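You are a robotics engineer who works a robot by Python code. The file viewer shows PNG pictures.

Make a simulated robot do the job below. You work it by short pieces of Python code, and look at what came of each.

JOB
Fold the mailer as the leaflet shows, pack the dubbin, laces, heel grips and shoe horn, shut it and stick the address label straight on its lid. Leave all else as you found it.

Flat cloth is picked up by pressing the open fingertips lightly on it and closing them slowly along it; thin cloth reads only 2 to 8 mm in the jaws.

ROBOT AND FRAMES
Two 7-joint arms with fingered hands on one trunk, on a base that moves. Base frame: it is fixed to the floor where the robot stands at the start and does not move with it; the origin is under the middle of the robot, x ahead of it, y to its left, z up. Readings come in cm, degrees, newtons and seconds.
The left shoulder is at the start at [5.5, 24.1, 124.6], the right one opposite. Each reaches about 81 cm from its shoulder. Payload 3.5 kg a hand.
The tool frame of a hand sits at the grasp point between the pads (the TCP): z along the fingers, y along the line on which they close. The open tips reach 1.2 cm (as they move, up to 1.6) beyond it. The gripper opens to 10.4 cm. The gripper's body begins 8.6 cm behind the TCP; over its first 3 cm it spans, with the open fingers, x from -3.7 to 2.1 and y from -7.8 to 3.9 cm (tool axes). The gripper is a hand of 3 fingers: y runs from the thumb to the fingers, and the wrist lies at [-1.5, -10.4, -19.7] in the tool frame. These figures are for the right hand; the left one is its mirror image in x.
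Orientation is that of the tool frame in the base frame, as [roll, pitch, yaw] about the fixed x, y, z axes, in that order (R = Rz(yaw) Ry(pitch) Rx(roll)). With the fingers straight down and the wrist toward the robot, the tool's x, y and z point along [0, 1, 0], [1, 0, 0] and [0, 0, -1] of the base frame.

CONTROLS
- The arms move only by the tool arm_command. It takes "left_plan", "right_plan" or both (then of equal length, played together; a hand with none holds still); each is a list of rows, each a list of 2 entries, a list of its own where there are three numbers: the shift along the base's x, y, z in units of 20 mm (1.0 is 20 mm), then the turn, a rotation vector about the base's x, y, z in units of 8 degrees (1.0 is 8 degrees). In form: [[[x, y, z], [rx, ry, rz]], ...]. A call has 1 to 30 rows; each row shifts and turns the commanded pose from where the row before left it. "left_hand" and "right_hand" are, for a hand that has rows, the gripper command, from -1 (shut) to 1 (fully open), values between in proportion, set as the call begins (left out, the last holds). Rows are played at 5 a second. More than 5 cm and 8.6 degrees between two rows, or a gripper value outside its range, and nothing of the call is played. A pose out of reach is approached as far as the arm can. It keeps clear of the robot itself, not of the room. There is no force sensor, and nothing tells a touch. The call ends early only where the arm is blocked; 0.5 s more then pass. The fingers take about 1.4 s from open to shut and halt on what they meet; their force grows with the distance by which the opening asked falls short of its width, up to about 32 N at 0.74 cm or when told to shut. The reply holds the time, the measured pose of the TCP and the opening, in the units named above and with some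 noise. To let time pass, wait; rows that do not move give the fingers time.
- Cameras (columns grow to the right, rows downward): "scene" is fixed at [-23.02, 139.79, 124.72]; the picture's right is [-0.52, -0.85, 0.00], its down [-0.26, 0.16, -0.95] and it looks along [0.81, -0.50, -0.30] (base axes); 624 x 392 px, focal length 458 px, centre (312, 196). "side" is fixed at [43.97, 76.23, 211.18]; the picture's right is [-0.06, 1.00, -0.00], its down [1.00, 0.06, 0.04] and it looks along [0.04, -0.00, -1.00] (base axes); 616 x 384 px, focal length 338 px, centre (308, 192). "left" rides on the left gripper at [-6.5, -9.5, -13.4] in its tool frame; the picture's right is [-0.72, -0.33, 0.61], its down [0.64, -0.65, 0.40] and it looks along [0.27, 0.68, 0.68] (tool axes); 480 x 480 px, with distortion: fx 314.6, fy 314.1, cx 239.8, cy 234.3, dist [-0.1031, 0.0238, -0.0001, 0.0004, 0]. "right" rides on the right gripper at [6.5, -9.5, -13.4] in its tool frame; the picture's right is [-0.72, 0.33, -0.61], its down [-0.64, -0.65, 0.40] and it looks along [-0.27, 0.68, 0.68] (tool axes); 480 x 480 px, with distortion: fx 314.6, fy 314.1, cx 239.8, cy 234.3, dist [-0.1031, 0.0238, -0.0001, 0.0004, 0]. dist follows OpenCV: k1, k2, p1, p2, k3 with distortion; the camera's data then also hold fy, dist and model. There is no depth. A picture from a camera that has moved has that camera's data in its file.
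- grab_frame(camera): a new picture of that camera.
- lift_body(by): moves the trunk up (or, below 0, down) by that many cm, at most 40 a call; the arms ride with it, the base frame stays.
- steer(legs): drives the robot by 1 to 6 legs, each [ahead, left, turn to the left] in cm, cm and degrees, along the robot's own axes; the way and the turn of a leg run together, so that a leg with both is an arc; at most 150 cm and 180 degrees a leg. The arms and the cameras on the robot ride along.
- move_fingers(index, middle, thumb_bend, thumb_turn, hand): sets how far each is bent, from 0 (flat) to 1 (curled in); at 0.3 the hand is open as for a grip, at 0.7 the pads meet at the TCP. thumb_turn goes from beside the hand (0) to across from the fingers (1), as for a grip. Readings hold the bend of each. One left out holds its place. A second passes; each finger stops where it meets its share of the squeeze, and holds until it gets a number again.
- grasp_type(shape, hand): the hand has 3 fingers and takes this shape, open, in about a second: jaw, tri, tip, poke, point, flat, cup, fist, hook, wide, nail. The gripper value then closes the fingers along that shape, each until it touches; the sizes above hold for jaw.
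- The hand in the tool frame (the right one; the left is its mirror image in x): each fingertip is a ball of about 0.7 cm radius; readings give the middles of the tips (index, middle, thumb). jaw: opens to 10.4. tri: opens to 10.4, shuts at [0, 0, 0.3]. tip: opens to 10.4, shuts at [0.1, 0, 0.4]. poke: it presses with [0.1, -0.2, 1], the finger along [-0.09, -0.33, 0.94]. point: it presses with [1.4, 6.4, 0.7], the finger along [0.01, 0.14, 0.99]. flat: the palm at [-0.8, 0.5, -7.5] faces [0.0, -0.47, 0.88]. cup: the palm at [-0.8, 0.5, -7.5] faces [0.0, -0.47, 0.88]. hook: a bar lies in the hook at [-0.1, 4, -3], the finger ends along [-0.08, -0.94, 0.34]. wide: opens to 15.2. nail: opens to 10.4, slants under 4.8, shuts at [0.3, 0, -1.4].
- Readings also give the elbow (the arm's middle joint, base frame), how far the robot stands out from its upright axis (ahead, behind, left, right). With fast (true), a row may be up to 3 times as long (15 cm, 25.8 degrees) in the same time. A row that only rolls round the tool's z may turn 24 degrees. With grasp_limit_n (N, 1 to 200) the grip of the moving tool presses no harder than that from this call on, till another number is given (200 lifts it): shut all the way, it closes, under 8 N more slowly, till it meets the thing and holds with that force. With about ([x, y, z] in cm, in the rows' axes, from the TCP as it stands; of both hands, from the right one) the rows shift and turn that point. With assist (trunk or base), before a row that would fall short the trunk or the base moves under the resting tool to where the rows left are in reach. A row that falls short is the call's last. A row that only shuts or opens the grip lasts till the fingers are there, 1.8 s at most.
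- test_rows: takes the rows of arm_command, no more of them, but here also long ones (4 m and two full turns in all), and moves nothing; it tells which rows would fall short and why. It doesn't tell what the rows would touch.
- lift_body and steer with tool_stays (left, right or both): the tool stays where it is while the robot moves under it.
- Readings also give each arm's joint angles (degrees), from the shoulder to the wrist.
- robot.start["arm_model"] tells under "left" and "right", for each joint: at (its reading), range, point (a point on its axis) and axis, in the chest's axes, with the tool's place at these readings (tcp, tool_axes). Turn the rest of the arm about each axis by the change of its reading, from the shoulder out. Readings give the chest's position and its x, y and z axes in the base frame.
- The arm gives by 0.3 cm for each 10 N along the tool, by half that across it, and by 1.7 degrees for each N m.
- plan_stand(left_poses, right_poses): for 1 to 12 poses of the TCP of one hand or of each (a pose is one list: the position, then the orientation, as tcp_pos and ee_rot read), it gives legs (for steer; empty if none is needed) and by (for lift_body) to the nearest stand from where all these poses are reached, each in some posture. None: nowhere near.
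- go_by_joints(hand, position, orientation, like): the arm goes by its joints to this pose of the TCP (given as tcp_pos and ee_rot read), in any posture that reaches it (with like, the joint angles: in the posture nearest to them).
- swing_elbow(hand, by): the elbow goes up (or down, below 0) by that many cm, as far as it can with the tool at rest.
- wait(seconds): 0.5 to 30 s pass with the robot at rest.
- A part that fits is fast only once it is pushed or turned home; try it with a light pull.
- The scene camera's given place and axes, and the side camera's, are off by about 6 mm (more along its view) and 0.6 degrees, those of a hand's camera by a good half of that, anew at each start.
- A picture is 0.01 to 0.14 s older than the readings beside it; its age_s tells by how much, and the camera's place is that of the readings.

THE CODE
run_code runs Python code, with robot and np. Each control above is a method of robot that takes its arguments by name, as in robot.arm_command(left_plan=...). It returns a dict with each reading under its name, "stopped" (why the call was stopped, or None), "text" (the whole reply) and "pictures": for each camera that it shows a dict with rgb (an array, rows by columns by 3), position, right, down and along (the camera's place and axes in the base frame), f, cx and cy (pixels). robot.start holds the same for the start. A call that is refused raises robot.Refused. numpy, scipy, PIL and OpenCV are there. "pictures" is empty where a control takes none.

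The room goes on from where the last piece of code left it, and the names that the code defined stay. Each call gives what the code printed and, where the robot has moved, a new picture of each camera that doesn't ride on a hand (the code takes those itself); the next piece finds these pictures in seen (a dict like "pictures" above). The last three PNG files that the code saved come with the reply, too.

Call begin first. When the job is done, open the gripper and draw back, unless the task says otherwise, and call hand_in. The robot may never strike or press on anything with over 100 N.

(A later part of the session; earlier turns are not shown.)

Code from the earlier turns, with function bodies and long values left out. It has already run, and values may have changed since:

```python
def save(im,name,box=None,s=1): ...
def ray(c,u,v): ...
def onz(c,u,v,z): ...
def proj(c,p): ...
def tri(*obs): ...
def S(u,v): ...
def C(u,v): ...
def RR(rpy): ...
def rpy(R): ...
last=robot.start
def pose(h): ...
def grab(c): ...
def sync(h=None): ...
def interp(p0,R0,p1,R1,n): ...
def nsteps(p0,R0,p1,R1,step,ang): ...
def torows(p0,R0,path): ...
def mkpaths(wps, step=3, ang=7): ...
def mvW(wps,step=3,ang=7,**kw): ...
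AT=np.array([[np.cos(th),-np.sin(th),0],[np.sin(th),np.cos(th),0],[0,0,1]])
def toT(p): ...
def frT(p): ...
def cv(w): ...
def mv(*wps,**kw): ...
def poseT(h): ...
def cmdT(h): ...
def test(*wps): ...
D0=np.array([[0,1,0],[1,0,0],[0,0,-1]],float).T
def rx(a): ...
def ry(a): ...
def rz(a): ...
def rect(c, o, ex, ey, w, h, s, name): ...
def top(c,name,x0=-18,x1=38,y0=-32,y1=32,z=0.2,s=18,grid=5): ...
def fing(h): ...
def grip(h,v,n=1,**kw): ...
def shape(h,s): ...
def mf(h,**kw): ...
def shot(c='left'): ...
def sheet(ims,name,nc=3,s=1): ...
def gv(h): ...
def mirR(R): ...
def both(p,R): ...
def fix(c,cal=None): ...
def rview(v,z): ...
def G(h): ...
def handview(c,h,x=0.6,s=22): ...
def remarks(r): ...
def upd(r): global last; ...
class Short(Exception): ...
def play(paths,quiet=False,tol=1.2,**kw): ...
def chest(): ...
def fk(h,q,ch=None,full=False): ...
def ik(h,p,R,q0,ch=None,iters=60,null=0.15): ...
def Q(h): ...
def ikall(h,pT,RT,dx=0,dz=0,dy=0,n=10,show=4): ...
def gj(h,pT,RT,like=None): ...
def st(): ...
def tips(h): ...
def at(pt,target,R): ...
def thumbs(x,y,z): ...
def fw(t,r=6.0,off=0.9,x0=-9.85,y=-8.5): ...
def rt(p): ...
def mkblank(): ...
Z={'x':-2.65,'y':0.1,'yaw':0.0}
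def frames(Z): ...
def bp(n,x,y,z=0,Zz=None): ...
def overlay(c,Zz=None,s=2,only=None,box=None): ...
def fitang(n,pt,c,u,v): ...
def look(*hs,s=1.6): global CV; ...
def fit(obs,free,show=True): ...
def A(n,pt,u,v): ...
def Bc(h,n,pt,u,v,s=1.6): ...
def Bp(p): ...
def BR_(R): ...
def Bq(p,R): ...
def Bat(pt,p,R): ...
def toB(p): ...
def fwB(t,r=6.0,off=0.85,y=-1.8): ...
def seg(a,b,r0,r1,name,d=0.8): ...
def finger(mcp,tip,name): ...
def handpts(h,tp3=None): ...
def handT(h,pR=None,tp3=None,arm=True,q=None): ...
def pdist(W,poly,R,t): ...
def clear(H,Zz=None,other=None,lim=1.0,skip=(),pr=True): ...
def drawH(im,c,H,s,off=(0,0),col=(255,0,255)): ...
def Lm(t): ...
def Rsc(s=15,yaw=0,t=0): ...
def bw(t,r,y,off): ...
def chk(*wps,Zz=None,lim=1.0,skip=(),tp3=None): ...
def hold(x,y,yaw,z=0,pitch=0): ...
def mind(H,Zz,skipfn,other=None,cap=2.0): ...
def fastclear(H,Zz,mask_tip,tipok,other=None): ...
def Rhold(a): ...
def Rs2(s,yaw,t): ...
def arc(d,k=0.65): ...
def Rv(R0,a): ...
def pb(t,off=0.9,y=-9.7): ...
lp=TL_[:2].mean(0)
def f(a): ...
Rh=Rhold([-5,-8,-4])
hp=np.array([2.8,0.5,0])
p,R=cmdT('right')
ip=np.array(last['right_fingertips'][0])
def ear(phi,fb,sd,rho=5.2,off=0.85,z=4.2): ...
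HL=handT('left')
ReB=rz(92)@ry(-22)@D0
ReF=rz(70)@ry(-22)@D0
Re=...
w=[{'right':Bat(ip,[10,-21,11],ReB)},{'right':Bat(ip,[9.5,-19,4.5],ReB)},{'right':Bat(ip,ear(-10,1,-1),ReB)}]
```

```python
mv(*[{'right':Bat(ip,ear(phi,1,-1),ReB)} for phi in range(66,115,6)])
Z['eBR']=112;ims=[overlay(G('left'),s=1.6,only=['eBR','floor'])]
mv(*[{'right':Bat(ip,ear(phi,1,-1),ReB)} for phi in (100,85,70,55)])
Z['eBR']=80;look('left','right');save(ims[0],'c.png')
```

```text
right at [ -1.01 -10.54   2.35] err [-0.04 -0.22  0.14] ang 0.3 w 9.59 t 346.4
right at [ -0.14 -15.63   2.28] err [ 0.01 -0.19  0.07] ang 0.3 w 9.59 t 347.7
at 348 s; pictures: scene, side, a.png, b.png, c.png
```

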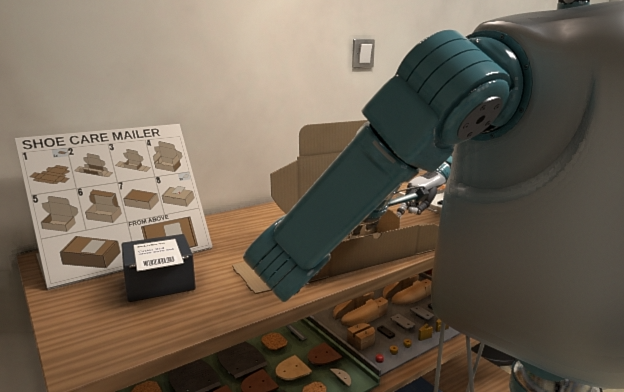

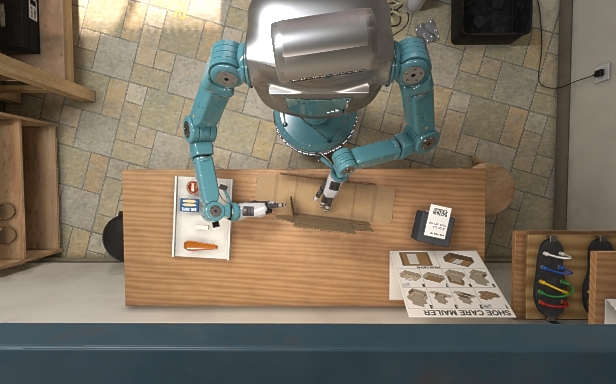

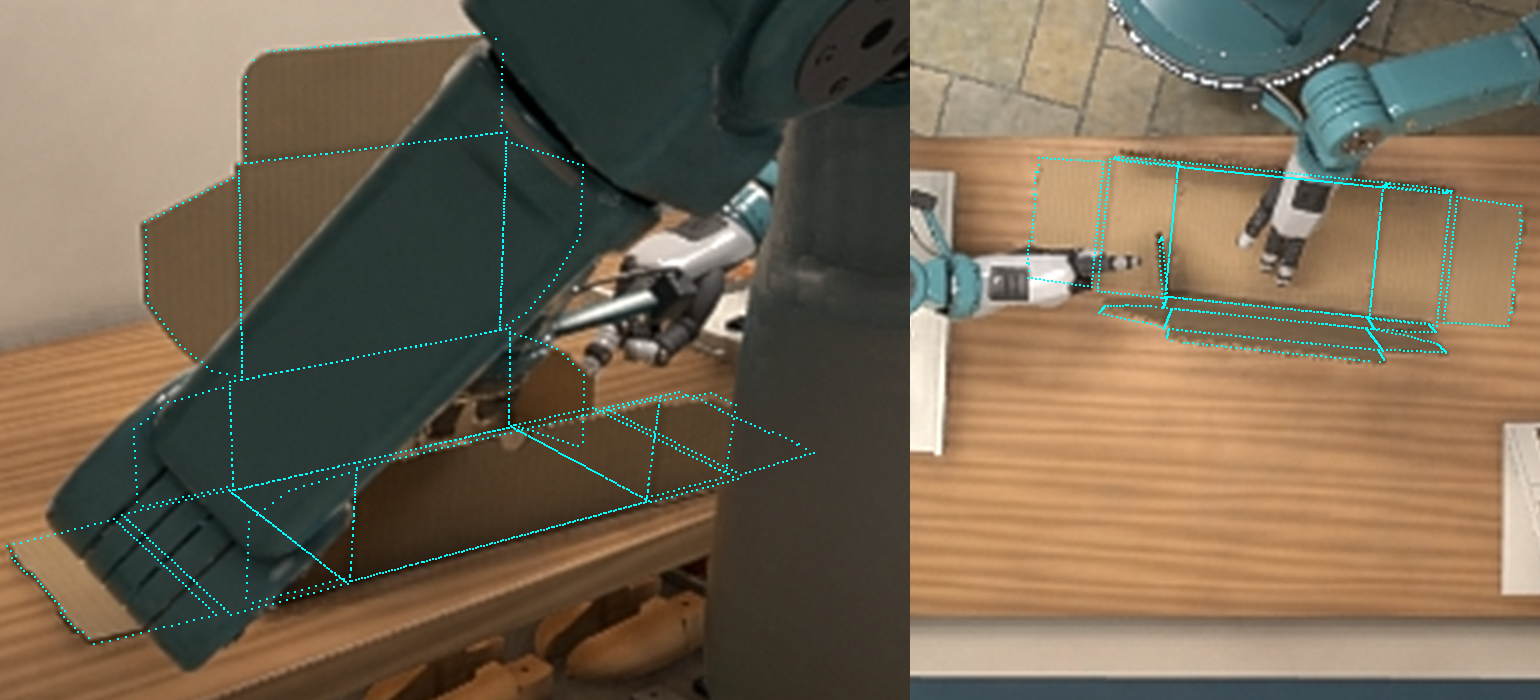

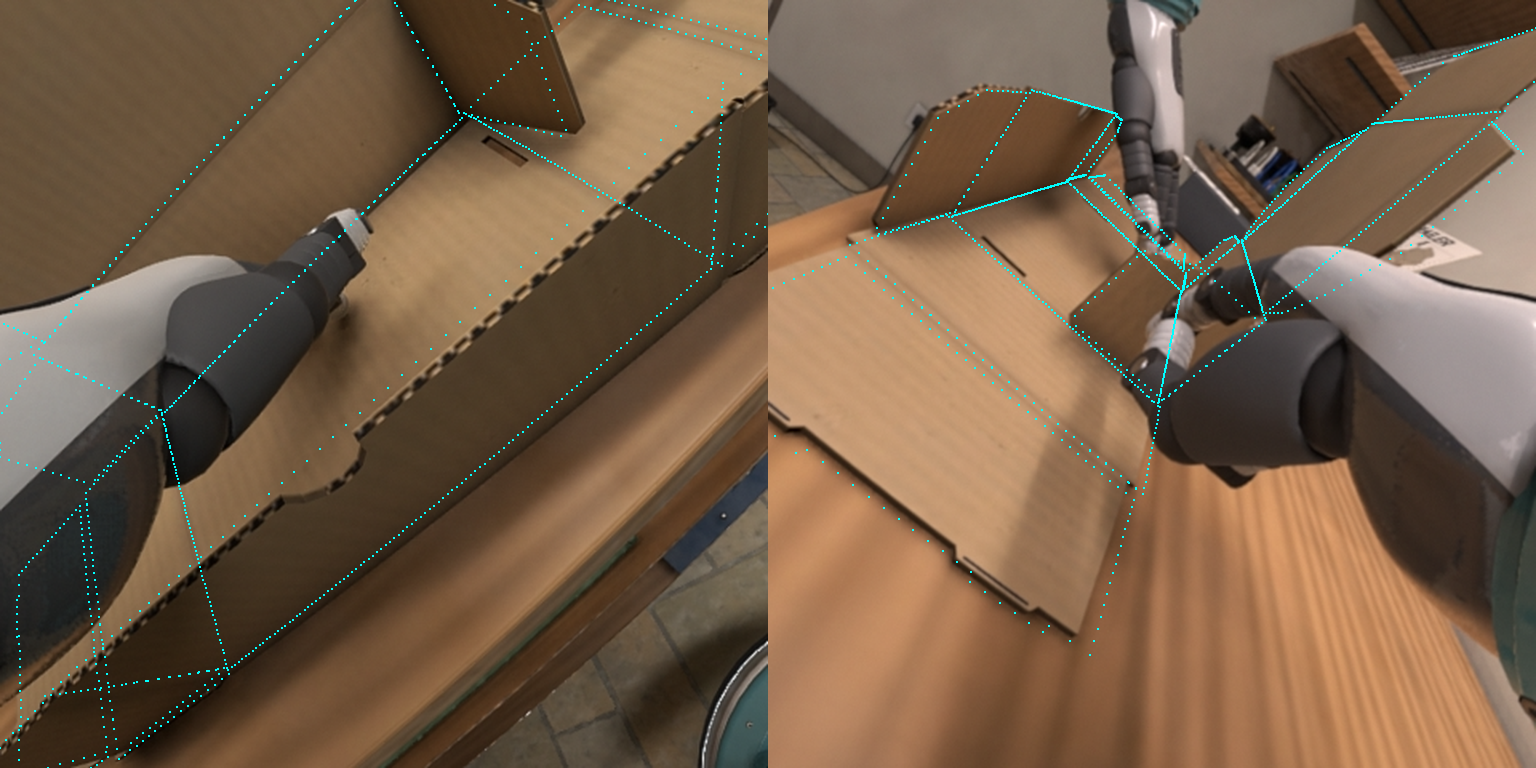

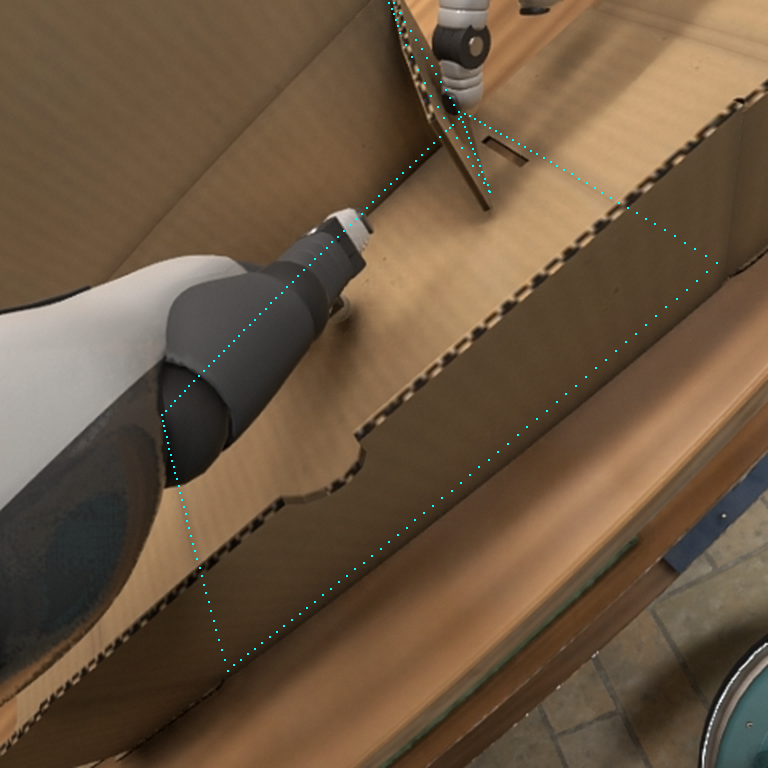

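```python
Z.update(x=-3.2,yaw=-6.1)
mv(*[{'right':Bat(ip,ear(phi,1,-1),ReB)} for phi in (70,85,100,110,116,121,110,95,80,65)])
Z['eBR']=85
w=[{'right':Bat(ip,[2,-21,5],ReB)},{'right':Bat(ip,[-4,-22,6],ReF)},{'right':Bat(ip,[-9.5,-20,5],ReF)},{'right':Bat(ip,ear(-12,-1,-1),ReF)}];chk(*w);test(*w)
mv(*w)
mv(*[{'right':Bat(ip,ear(phi,-1,-1),ReF)} for phi in range(-4,61,8)])
Z['eFR']=58;look('left','right')
```

```text
right at [ -0.85 -14.7    2.15] err [ 0.1  -0.02 -0.06] ang 0.5 w 9.59 t 350.2
chk n 10 {'r:idxT/eFR': (0.9, 9), 'r:idx2/eFR': (0.9, 9)} margin {'right': 18} err {'right': np.float64(0.0)}
every row is in reach
right fingertips at the last pose, as now bent (base frame): [[41.0, 65.9, 86.5], [39.9, 57.1, 89.2], [39.1, 62.5, 87.9]]
right at [-15.41 -15.3    2.26] err [ 0.02 -0.08  0.05] ang 0.5 w 9.59 t 352.9
right at [ -9.14 -14.52   2.32] err [ 0.18 -0.23  0.11] ang 0.4 w 9.59 t 355.2
at 355 s; pictures: scene, side, a.png, b.png
```

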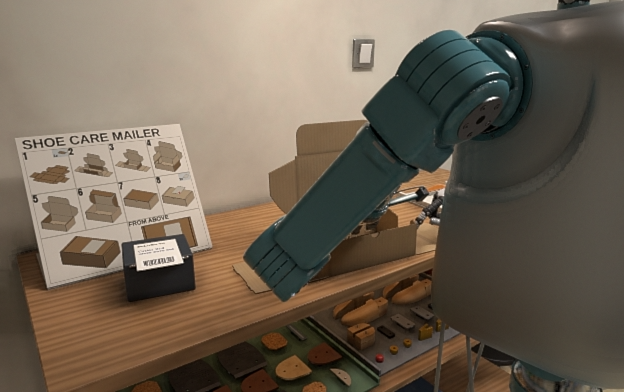

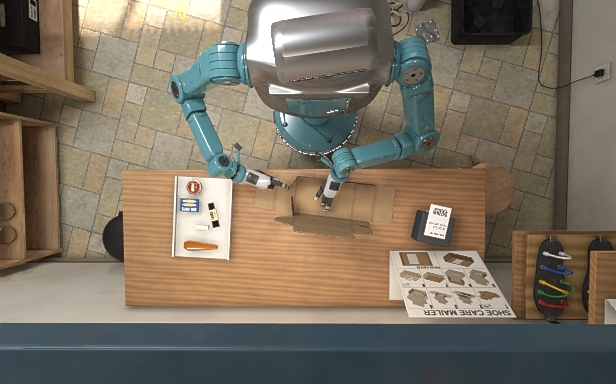

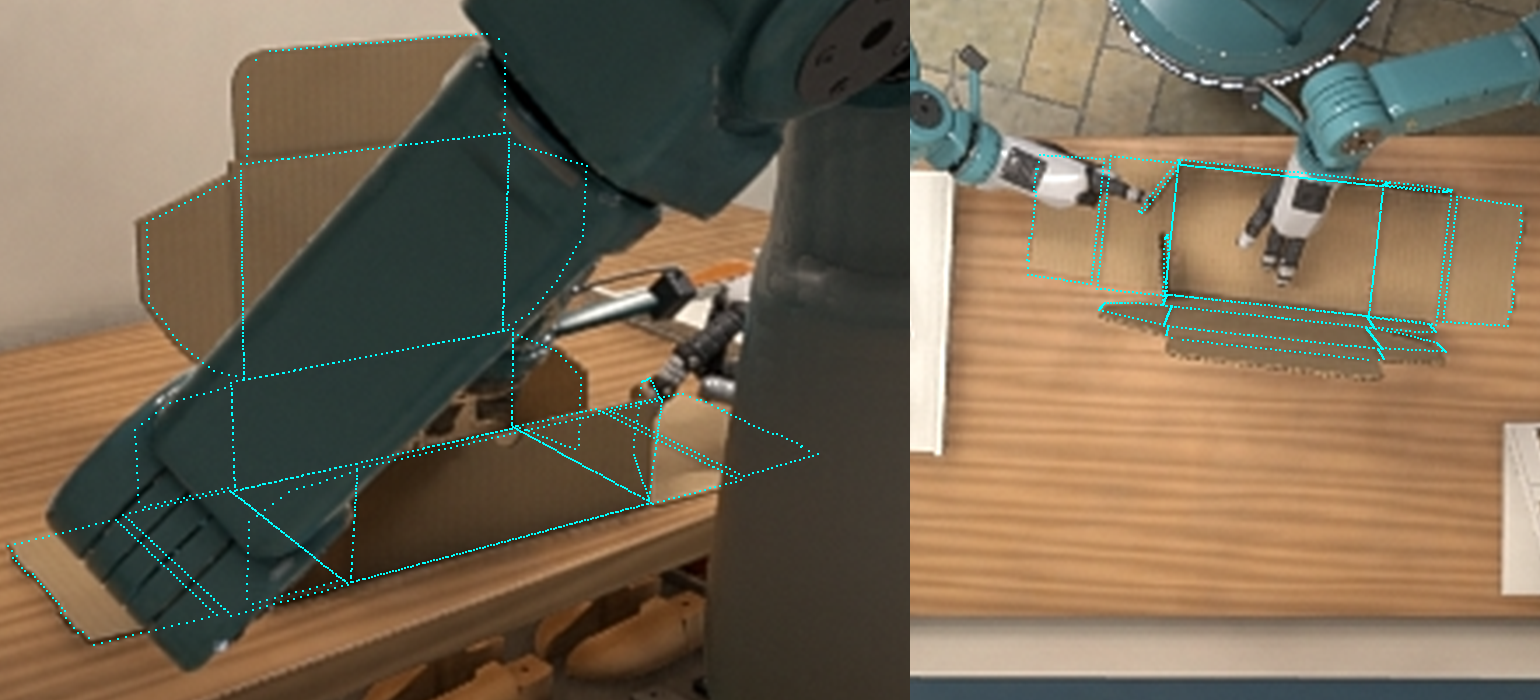

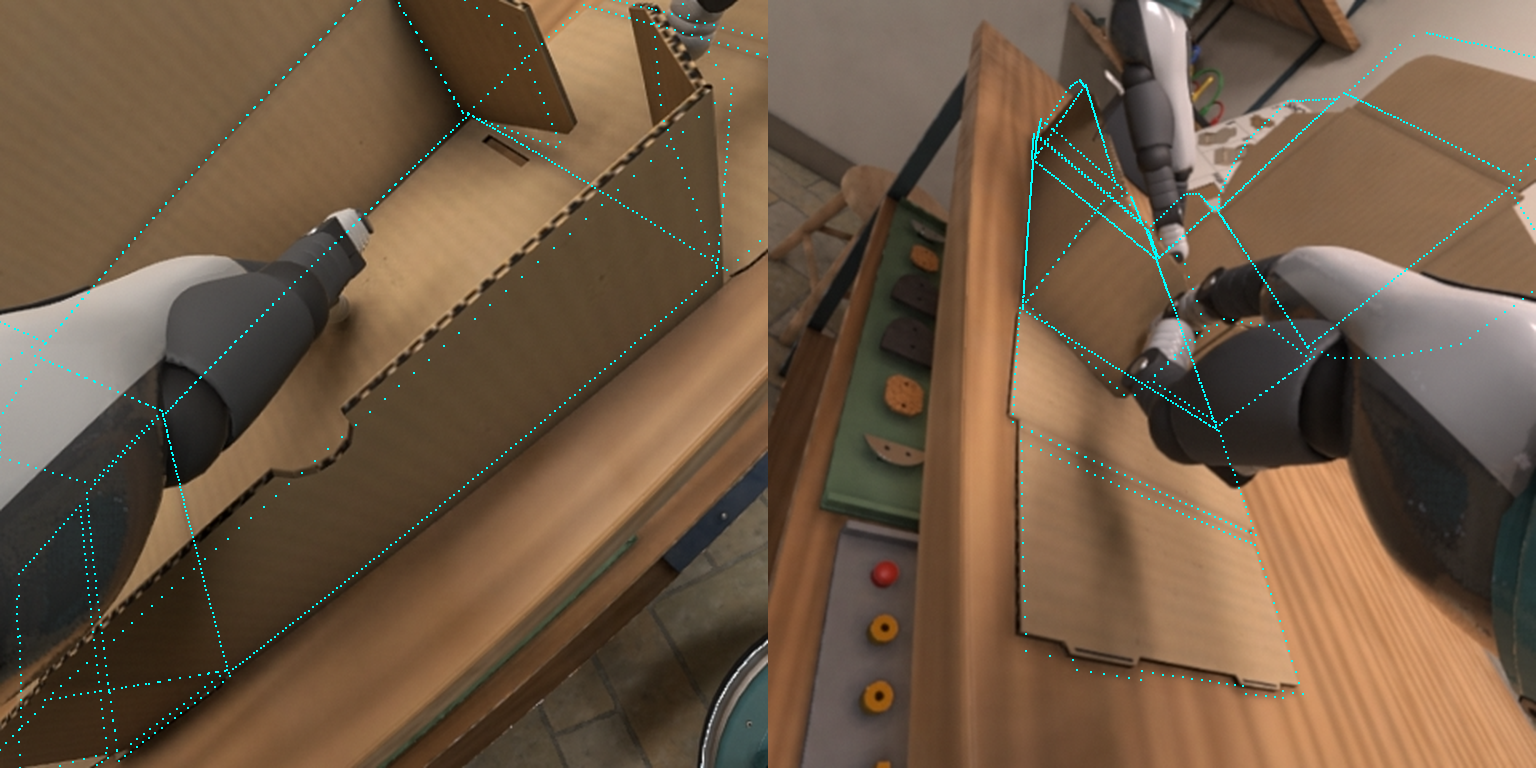

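```python
Z.update(B=85,eBR=81.5)
mv(*[{'right':Bat(ip,ear(phi,-1,-1,z=4.2-min(1,(phi-60)/25)*1.3),ReF)} for phi in range(65,117,5)])
mv(*[{'right':Bat(ip,ear(phi,-1,-1,z=3.0),ReF)} for phi in (100,85,70,55)],{'right':Bat(ip,[-4,-20,8],ReF)})
Z['eFR']=80;look('left','right')
```

```text
right at [-7.64 -9.76  0.96] err [ 0.18 -0.11  0.05] ang 0.5 w 9.59 t 358.0
right at [-10.55 -19.93   5.89] err [ 0.14 -0.1  -0.12] ang 0.5 w 0.0 t 359.9
at 360 s; pictures: scene, side, a.png, b.png
```

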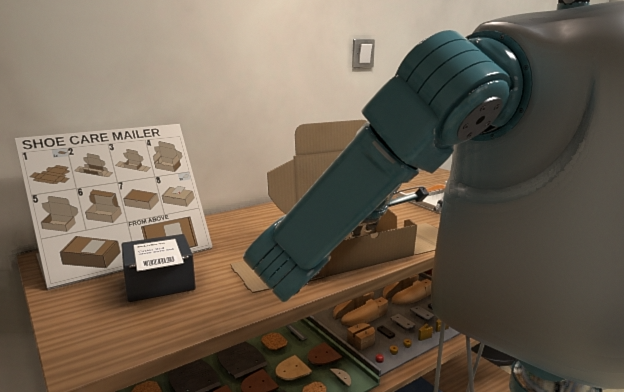

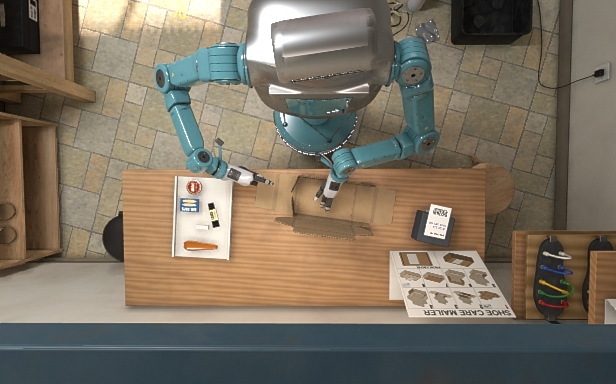

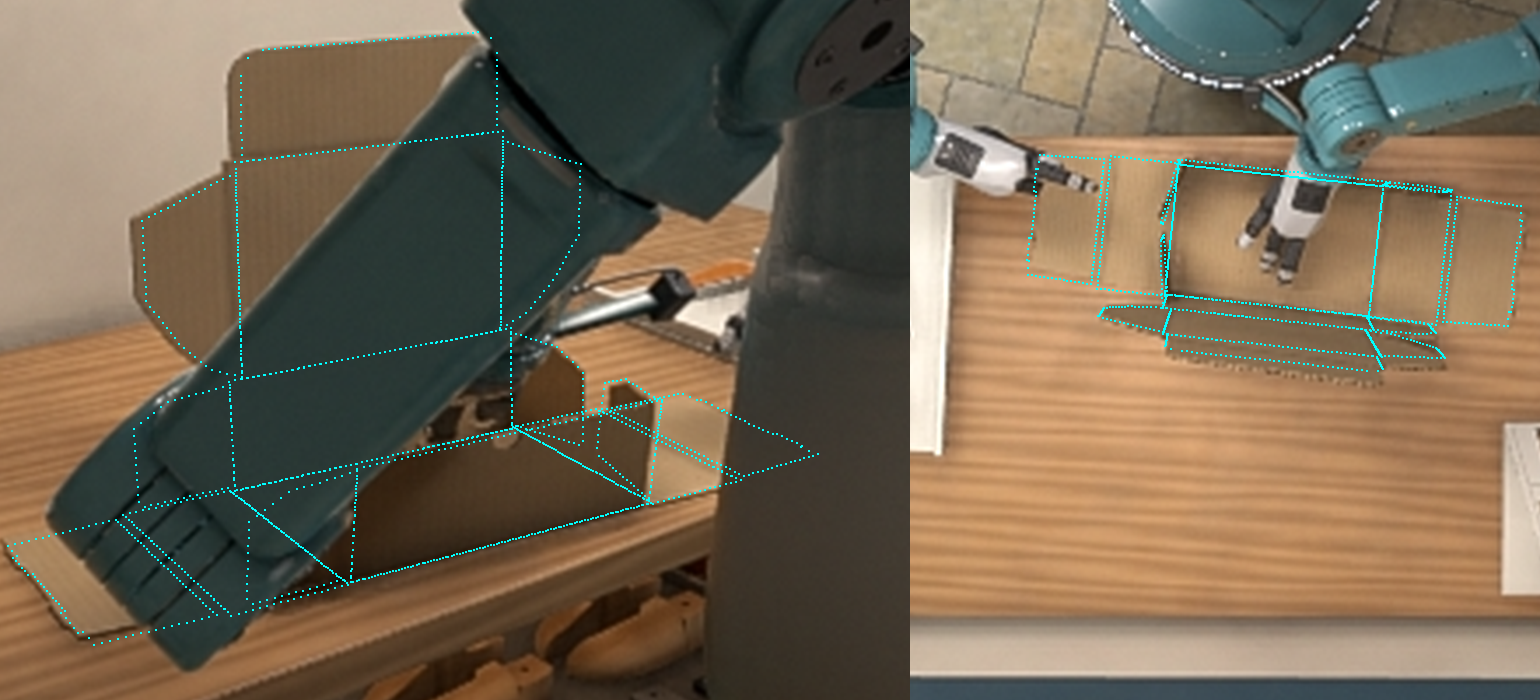

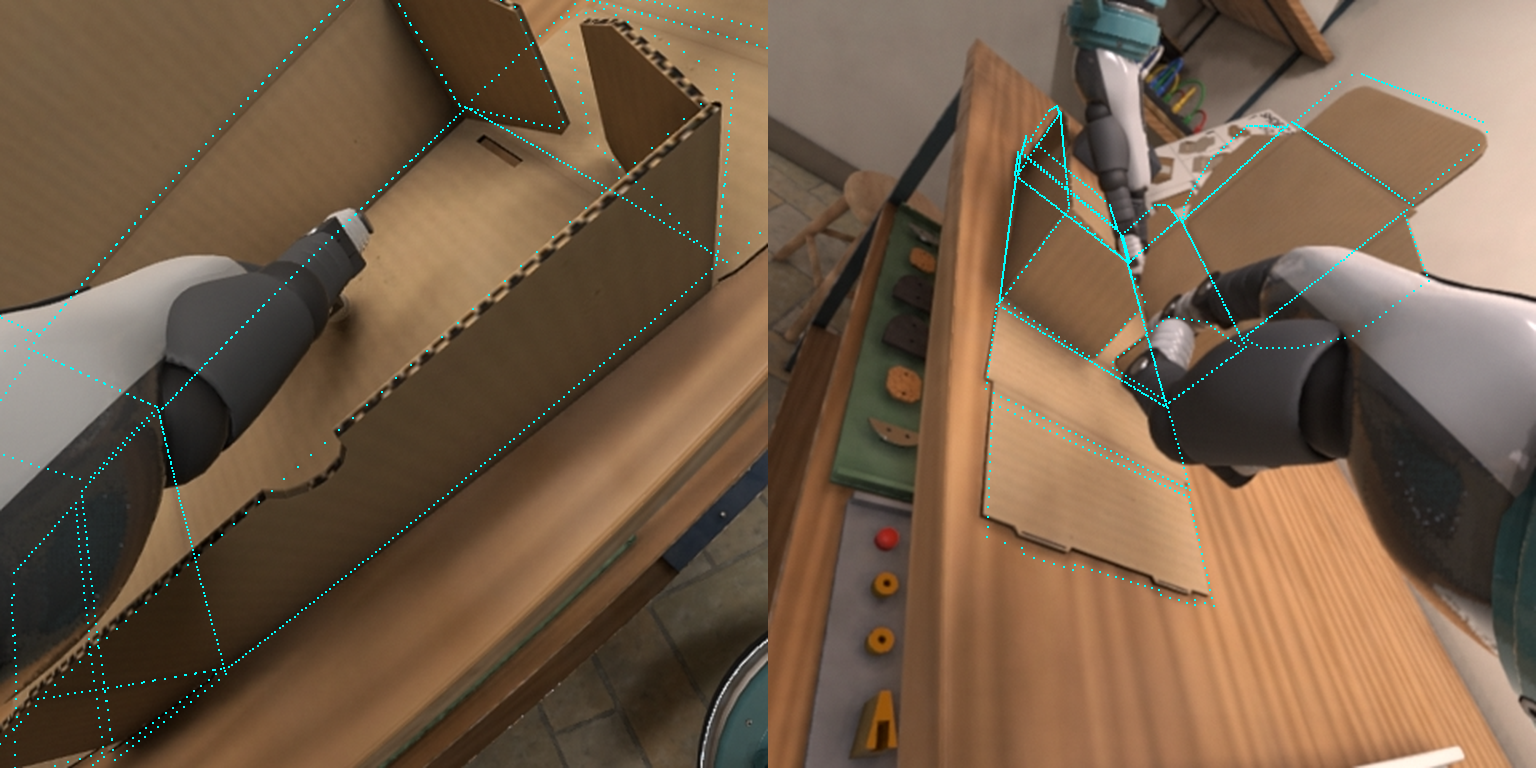

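```python
Z.update(y=5.5,x=-3.1,B=84,eFR=78,F=86)
def M(p): return np.array(p,float)*[1,-1,1]
w=[{'left':Bat(lp,[2,1,9],Rh)},{'left':Bat(lp,[0,8,13],rz(-35)@D0)},{'left':([-8,26,13],rz(-60)@ry(-10)@D0)}];chk(*w);mv(*w)
shape('right','flat');shape('left','point');mf('right',index=0.12,middle=0.08);print(fing('right'),fing('left'))
rp=np.array(last['right_fingertips'])[:2].mean(0);RhR=mirR(Rhold([-15,-8,-4]))
w=[{'right':Bat(rp,[1,-14,14],rz(45)@D0)},{'right':Bat(rp,[2.5,-0.5,12],RhR)},{'right':Bat(rp,[2.8,-0.5,2],RhR)}];chk(*w);test(*w)
```

```text
chk n 10 {} margin {'left': 7} err {'left': np.float64(0.0)}
left at [-8.01 25.94 12.83] err [-0.01 -0.06 -0.17] ang 0.2 w 3.99 t 362.8
('fingers', 4.04, [0.14, 0.08, 0.74, 0.06], [[0.94, 8.11, -0.77], [-1.13, 9.46, -0.96], [4.05, 5.6, -4.67]]) ('point', 9.62, [0.29, 1.0, 0.98, 0.87], [[-1.35, 6.33, 0.01], [1.02, -0.67, -5.73], [-1.7, 3.1, -2.79]])
chk n 14 {'r:midT/floor': (1.0, 13)} margin {'right': 2} err {'right': np.float64(0.0)}
every row is in reach
right fingertips at the last pose, as now bent (base frame): [[53.0, 81.6, 84.1], [54.9, 80.0, 83.8], [50.7, 84.0, 88.5]]
at 366 s; pictures: scene, side
```

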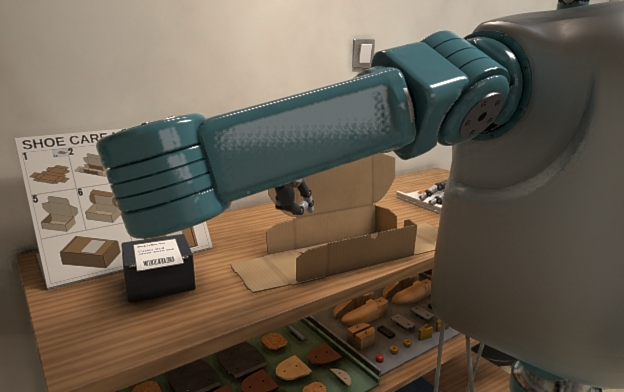

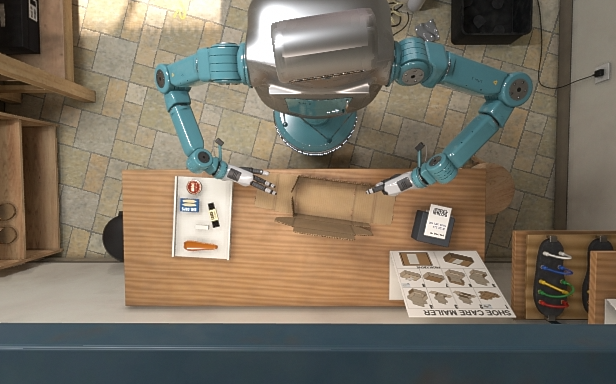

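```python
RhR=mirR(Rhold([-30,-8,-6]))
w=[{'right':Bat(rp,[1,-14,14],rz(45)@D0)},{'right':Bat(rp,[2.3,-0.5,12],RhR)},{'right':Bat(rp,[2.6,-0.5,2],RhR)}];chk(*w);mv(*w)
mv({'right':Bat(rp,[2.6,-0.5,0.35],RhR)},step=0.7);print(toB(tips('right')),Q('right'))
HR=handT('right');clear(HR)
ipl=np.array(last['left_fingertips'][0]);LeB=mirR(rz(88)@ry(-18)@D0);LeF=mirR(ReF)
for fb,nm_,Re in((1,'eBL',LeB),(-1,'eFL',LeF)):
    for phi in(-10,45,115):
        pR=Bat(ipl,ear(phi,fb,1),Re);print(nm_,phi,ik('left',frT(pR[0]),AT@pR[1],Q('left'))[1:]);clear(handT('left',pR),dict(Z,**{nm_:max(0,phi)}),HR,lim=1.5)
look('left','right')
```

```text
chk n 14 {'r:midT/floor': (1.0, 13)} margin {'right': 2} err {'right': np.float64(0.0)}
right at [-8.58  1.18  2.19] err [ 0.12 -0.14 -0.19] ang 0.5 w 4.04 t 369.2
right at [-8.53  1.28  1.01] err [ 0.18 -0.05  0.28] ang 1.0 w 4.04 t 370.3
[[ 1.66 -0.01  1.01]
 [ 3.97 -0.98  0.84]
 [-1.39  1.4   5.34]] [ 31.5  17.8 -54.1 115.2  17.9 -86.   39.7]
    {'midT/floor': -0.1, 'idxT/floor': 0.1, 'midT/table': 0.1, 'idxT/table': 0.3, 'th1/F': 0.9}
eBL -10 (np.float64(1.238951122708086), np.float64(1.1486483239336494))
    {'idx2/eBL': 0.4, 'idxT/eBL': 0.5, 'idx1/eBL': 1.0}
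eBL 45 (np.float64(1.5786878028597806e-14), np.float64(28.788915618672803))
    {'idxT/eBL': -0.2, 'idx2/eBL': 0.2, 'idx1/eBL': 0.9}
eBL 115 (np.float64(4.128690888282039e-14), np.float64(36.84682684252763))
    {'idxT/eBL': 0.1, 'idx2/eBL': 0.7, 'idx1/eBL': 1.2}
eFL -10 (np.float64(3.294725097234986e-14), np.float64(41.80892084246861))
    {'idx2/eFL': 0.6, 'idxT/eFL': 0.7, 'idx1/eFL': 1.2}
eFL 45 (np.float64(2.1484093219318483e-14), np.float64(50.119156192026736))
    {'idxT/eFL': -0.1, 'idx2/eFL': 0.4, 'idx1/eFL': 1.2}
eFL 115 (np.float64(2.259937912249021e-14), np.float64(47.47015845293875))
    {'idxT/eFL': 0.0, 'idx2/eFL': 0.7, 'idx1/eFL': 1.3}
at 370 s; pictures: scene, side, a.png, b.png
```

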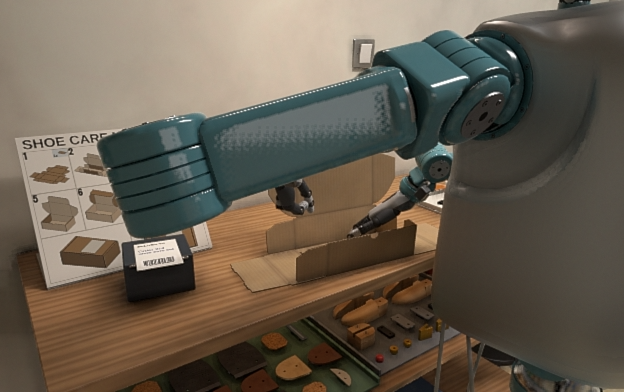

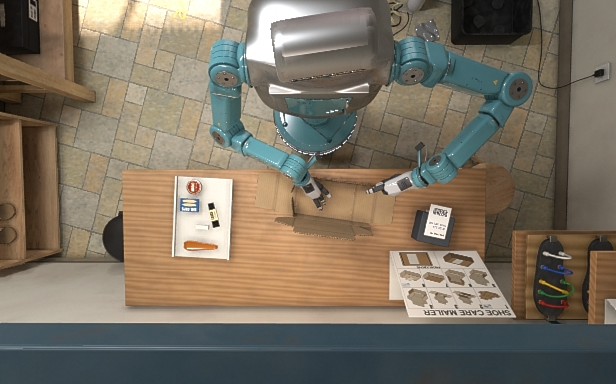

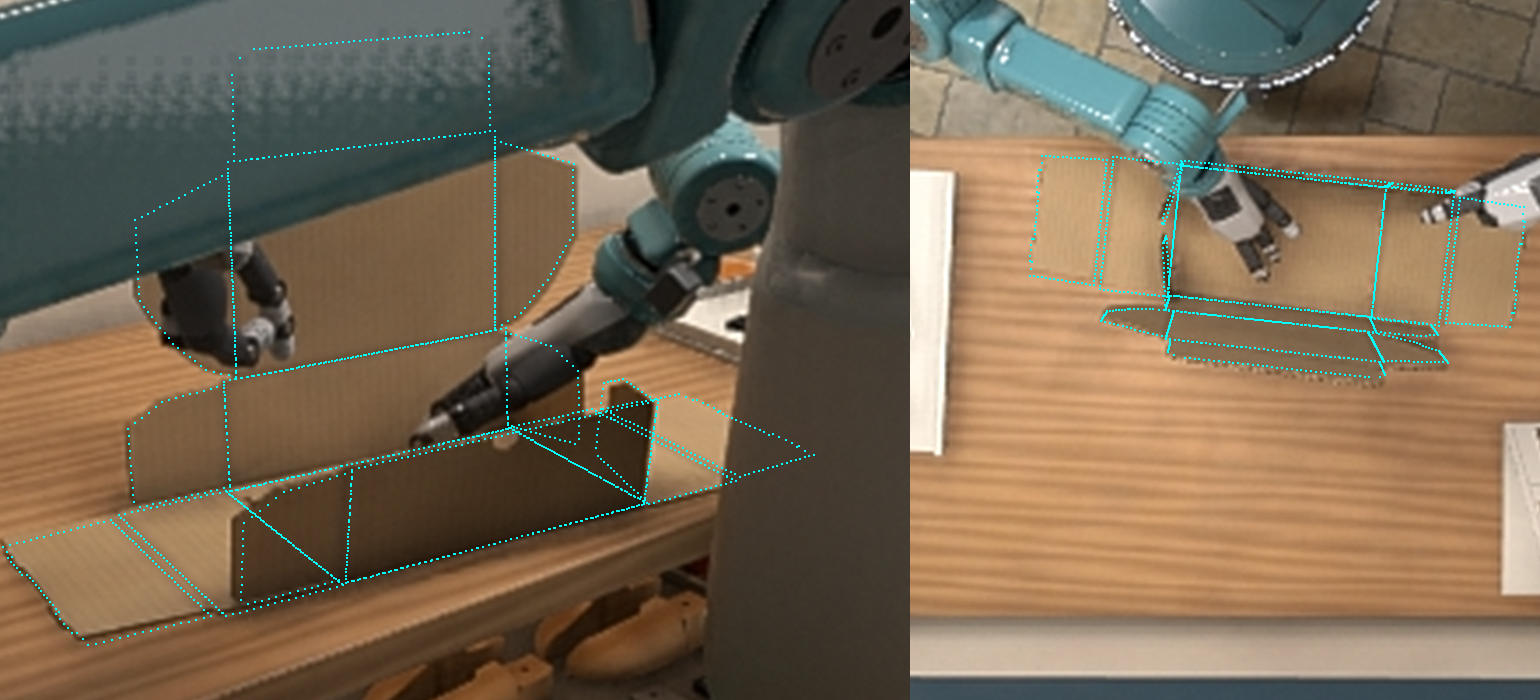

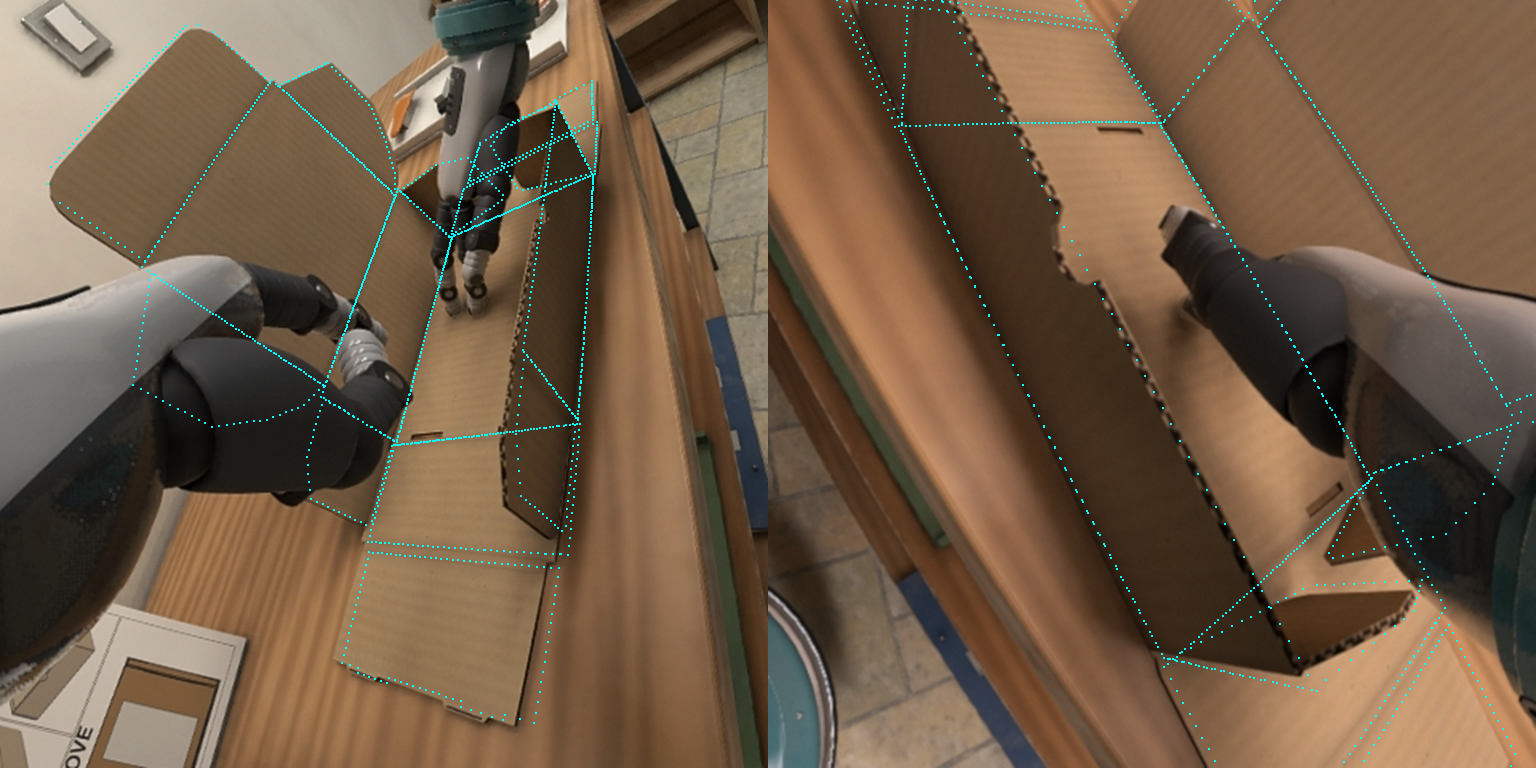

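```python
Z.update(x=-3.0,y=5.55,yaw=-6.9,F=87.5,B=83.5)
LeB=mirR(rz(76)@ry(-18)@D0)
w=[{'left':Bat(ipl,[6,21.5,10],LeB)},{'left':Bat(ipl,[9.9,20,5],LeB)},{'left':Bat(ipl,ear(-16,1,1,rho=5.4),LeB)}];chk(*w);test(*w)
mv(*w)
mv(*[{'left':Bat(ipl,ear(phi,1,1,z=4.2-np.clip((phi-50)/25,0,1)*1.3),LeB)} for phi in range(-8,119,7)])
mv(*[{'left':Bat(ipl,ear(phi,1,1,z=3.0),LeB)} for phi in (100,85,70,55)],{'left':Bat(ipl,[2,21,5],LeB)})
Z['eBL']=80;look('left','right')
```

```text
chk n 11 {'l:idx2/eBL': (0.7, 10), 'l:idxT/eBL': (0.9, 10)} margin {'left': 14} err {'left': np.float64(0.0)}
every row is in reach
left fingertips at the last pose, as now bent (base frame): [[61.8, 96.8, 86.1], [62.7, 105.5, 89.4], [60.8, 100.6, 87.7]]
left at [ 9.04 26.27  2.13] err [-0.01 -0.12 -0.12] ang 0.4 w 9.62 t 373.0
left at [ 0.98 20.59  0.92] err [-0.03 -0.07 -0.03] ang 0.3 w 0.0 t 378.0
left at [ 2.18 32.46  3.2 ] err [0.08 0.16 0.15] ang 0.3 w 9.58 t 379.9
at 380 s; pictures: scene, side, a.png, b.png
```

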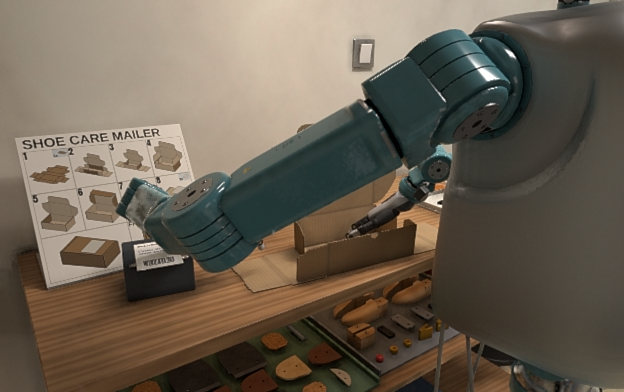

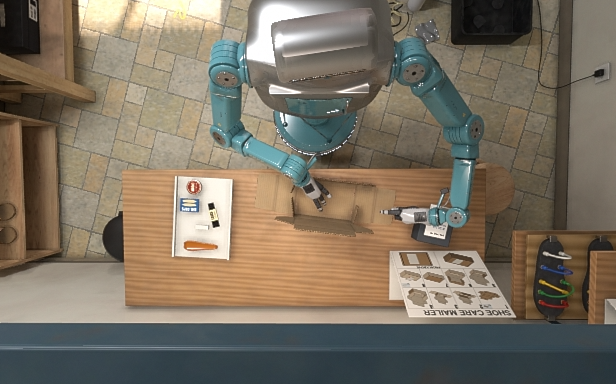

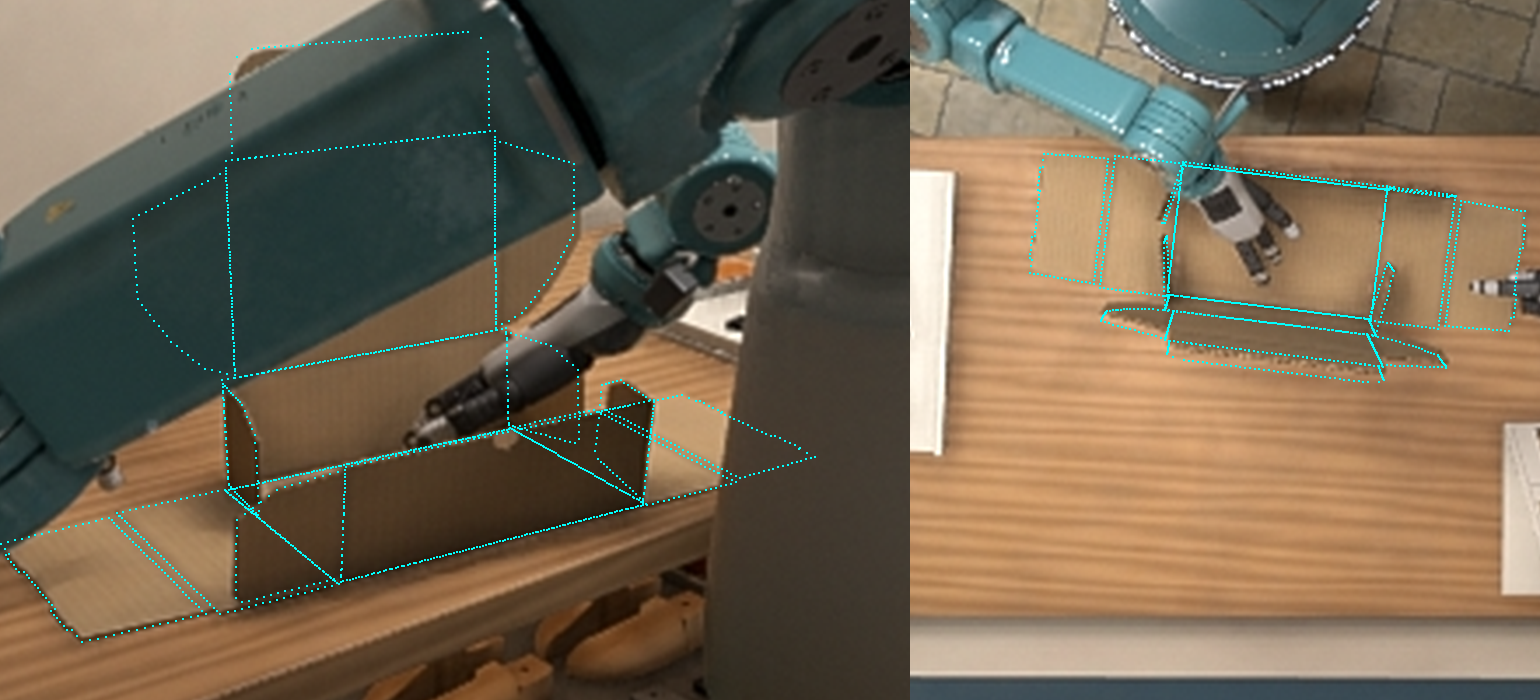

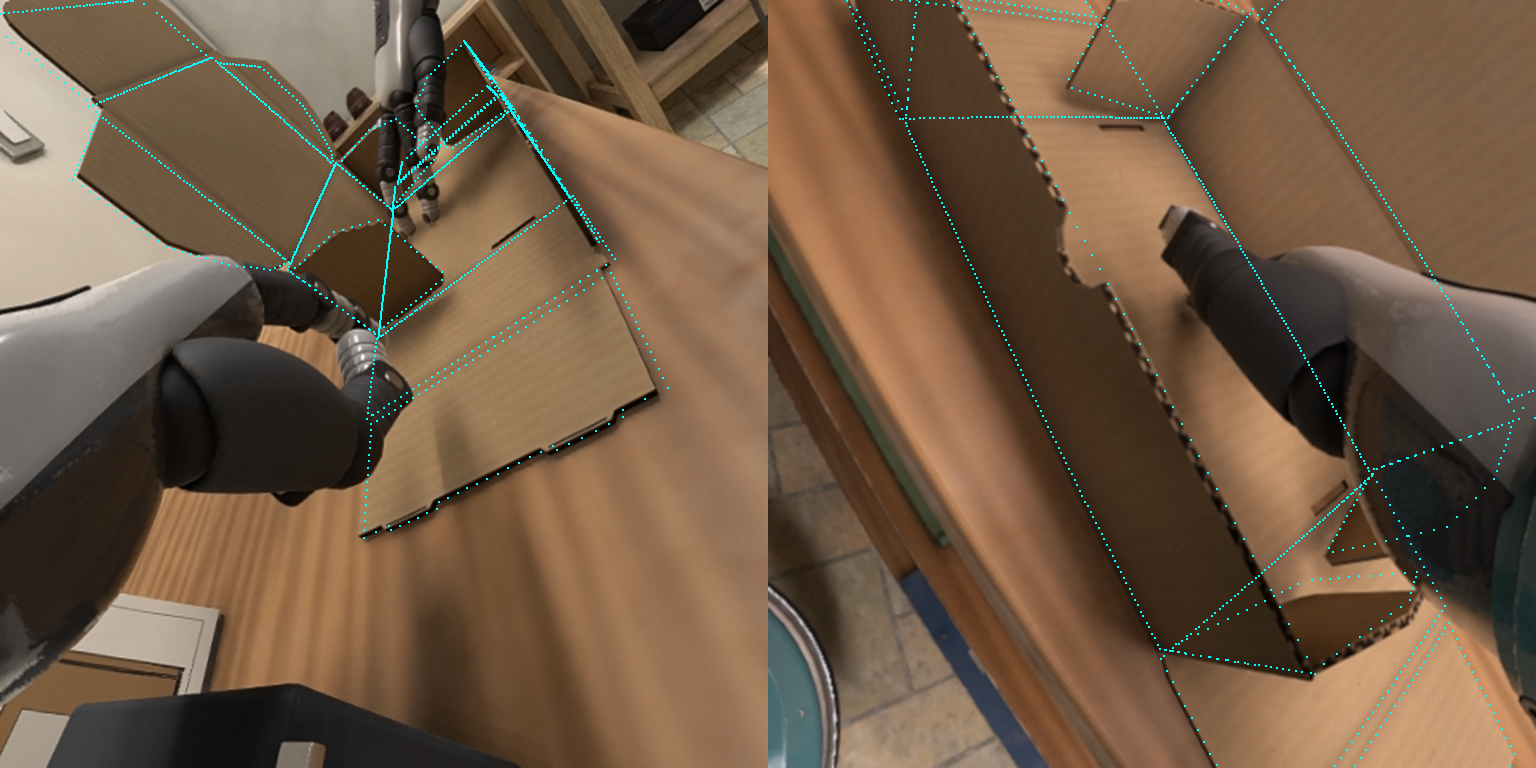

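```python
Z.update(B=86)
w=[{'left':Bat(ipl,[-4,21.5,6],LeF)},{'left':Bat(ipl,[-9.5,20,5],LeF)},{'left':Bat(ipl,ear(-12,-1,1),LeF)}];chk(*w);test(*w)
mv(*w)
mv(*[{'left':Bat(ipl,ear(phi,-1,1,z=4.2-np.clip((phi-50)/25,0,1)*1.3),LeF)} for phi in range(-5,121,7)]+[{'left':Bat(ipl,ear(118,-1,1,z=2.9),LeF)}])
mv(*[{'left':Bat(ipl,ear(phi,-1,1,z=3.0),LeF)} for phi in (100,85,70,55)],{'left':Bat(ipl,[-6,20,8],LeF)})
Z['eFL']=80;look('left','right')
```

```text
chk n 7 {'l:th1/disp': (0.1, 1), 'l:mid2/disp': (0.5, 1), 'l:idxT/eFL': (0.9, 6), 'l:idx2/eFL': (0.9, 6), 'l:th2/disp': (1.0, 0)} margin {'left': 41} err {'left': np.float64(0.0)}
every row is in reach
left fingertips at the last pose, as now bent (base frame): [[43.1, 98.1, 86.1], [42.9, 106.9, 88.8], [41.6, 101.7, 87.4]]
left at [-10.12  28.6    1.8 ] err [ 0.13  0.12 -0.04] ang 0.3 w 9.58 t 381.8
left at [-4.06 21.17  0.46] err [ 0.13  0.08 -0.08] ang 0.3 w 9.58 t 386.1
left at [-6.26 32.24  5.55] err [ 0.31  0.08 -0.09] ang 0.3 w 9.58 t 388.0
at 388 s; pictures: scene, side, a.png, b.png
```

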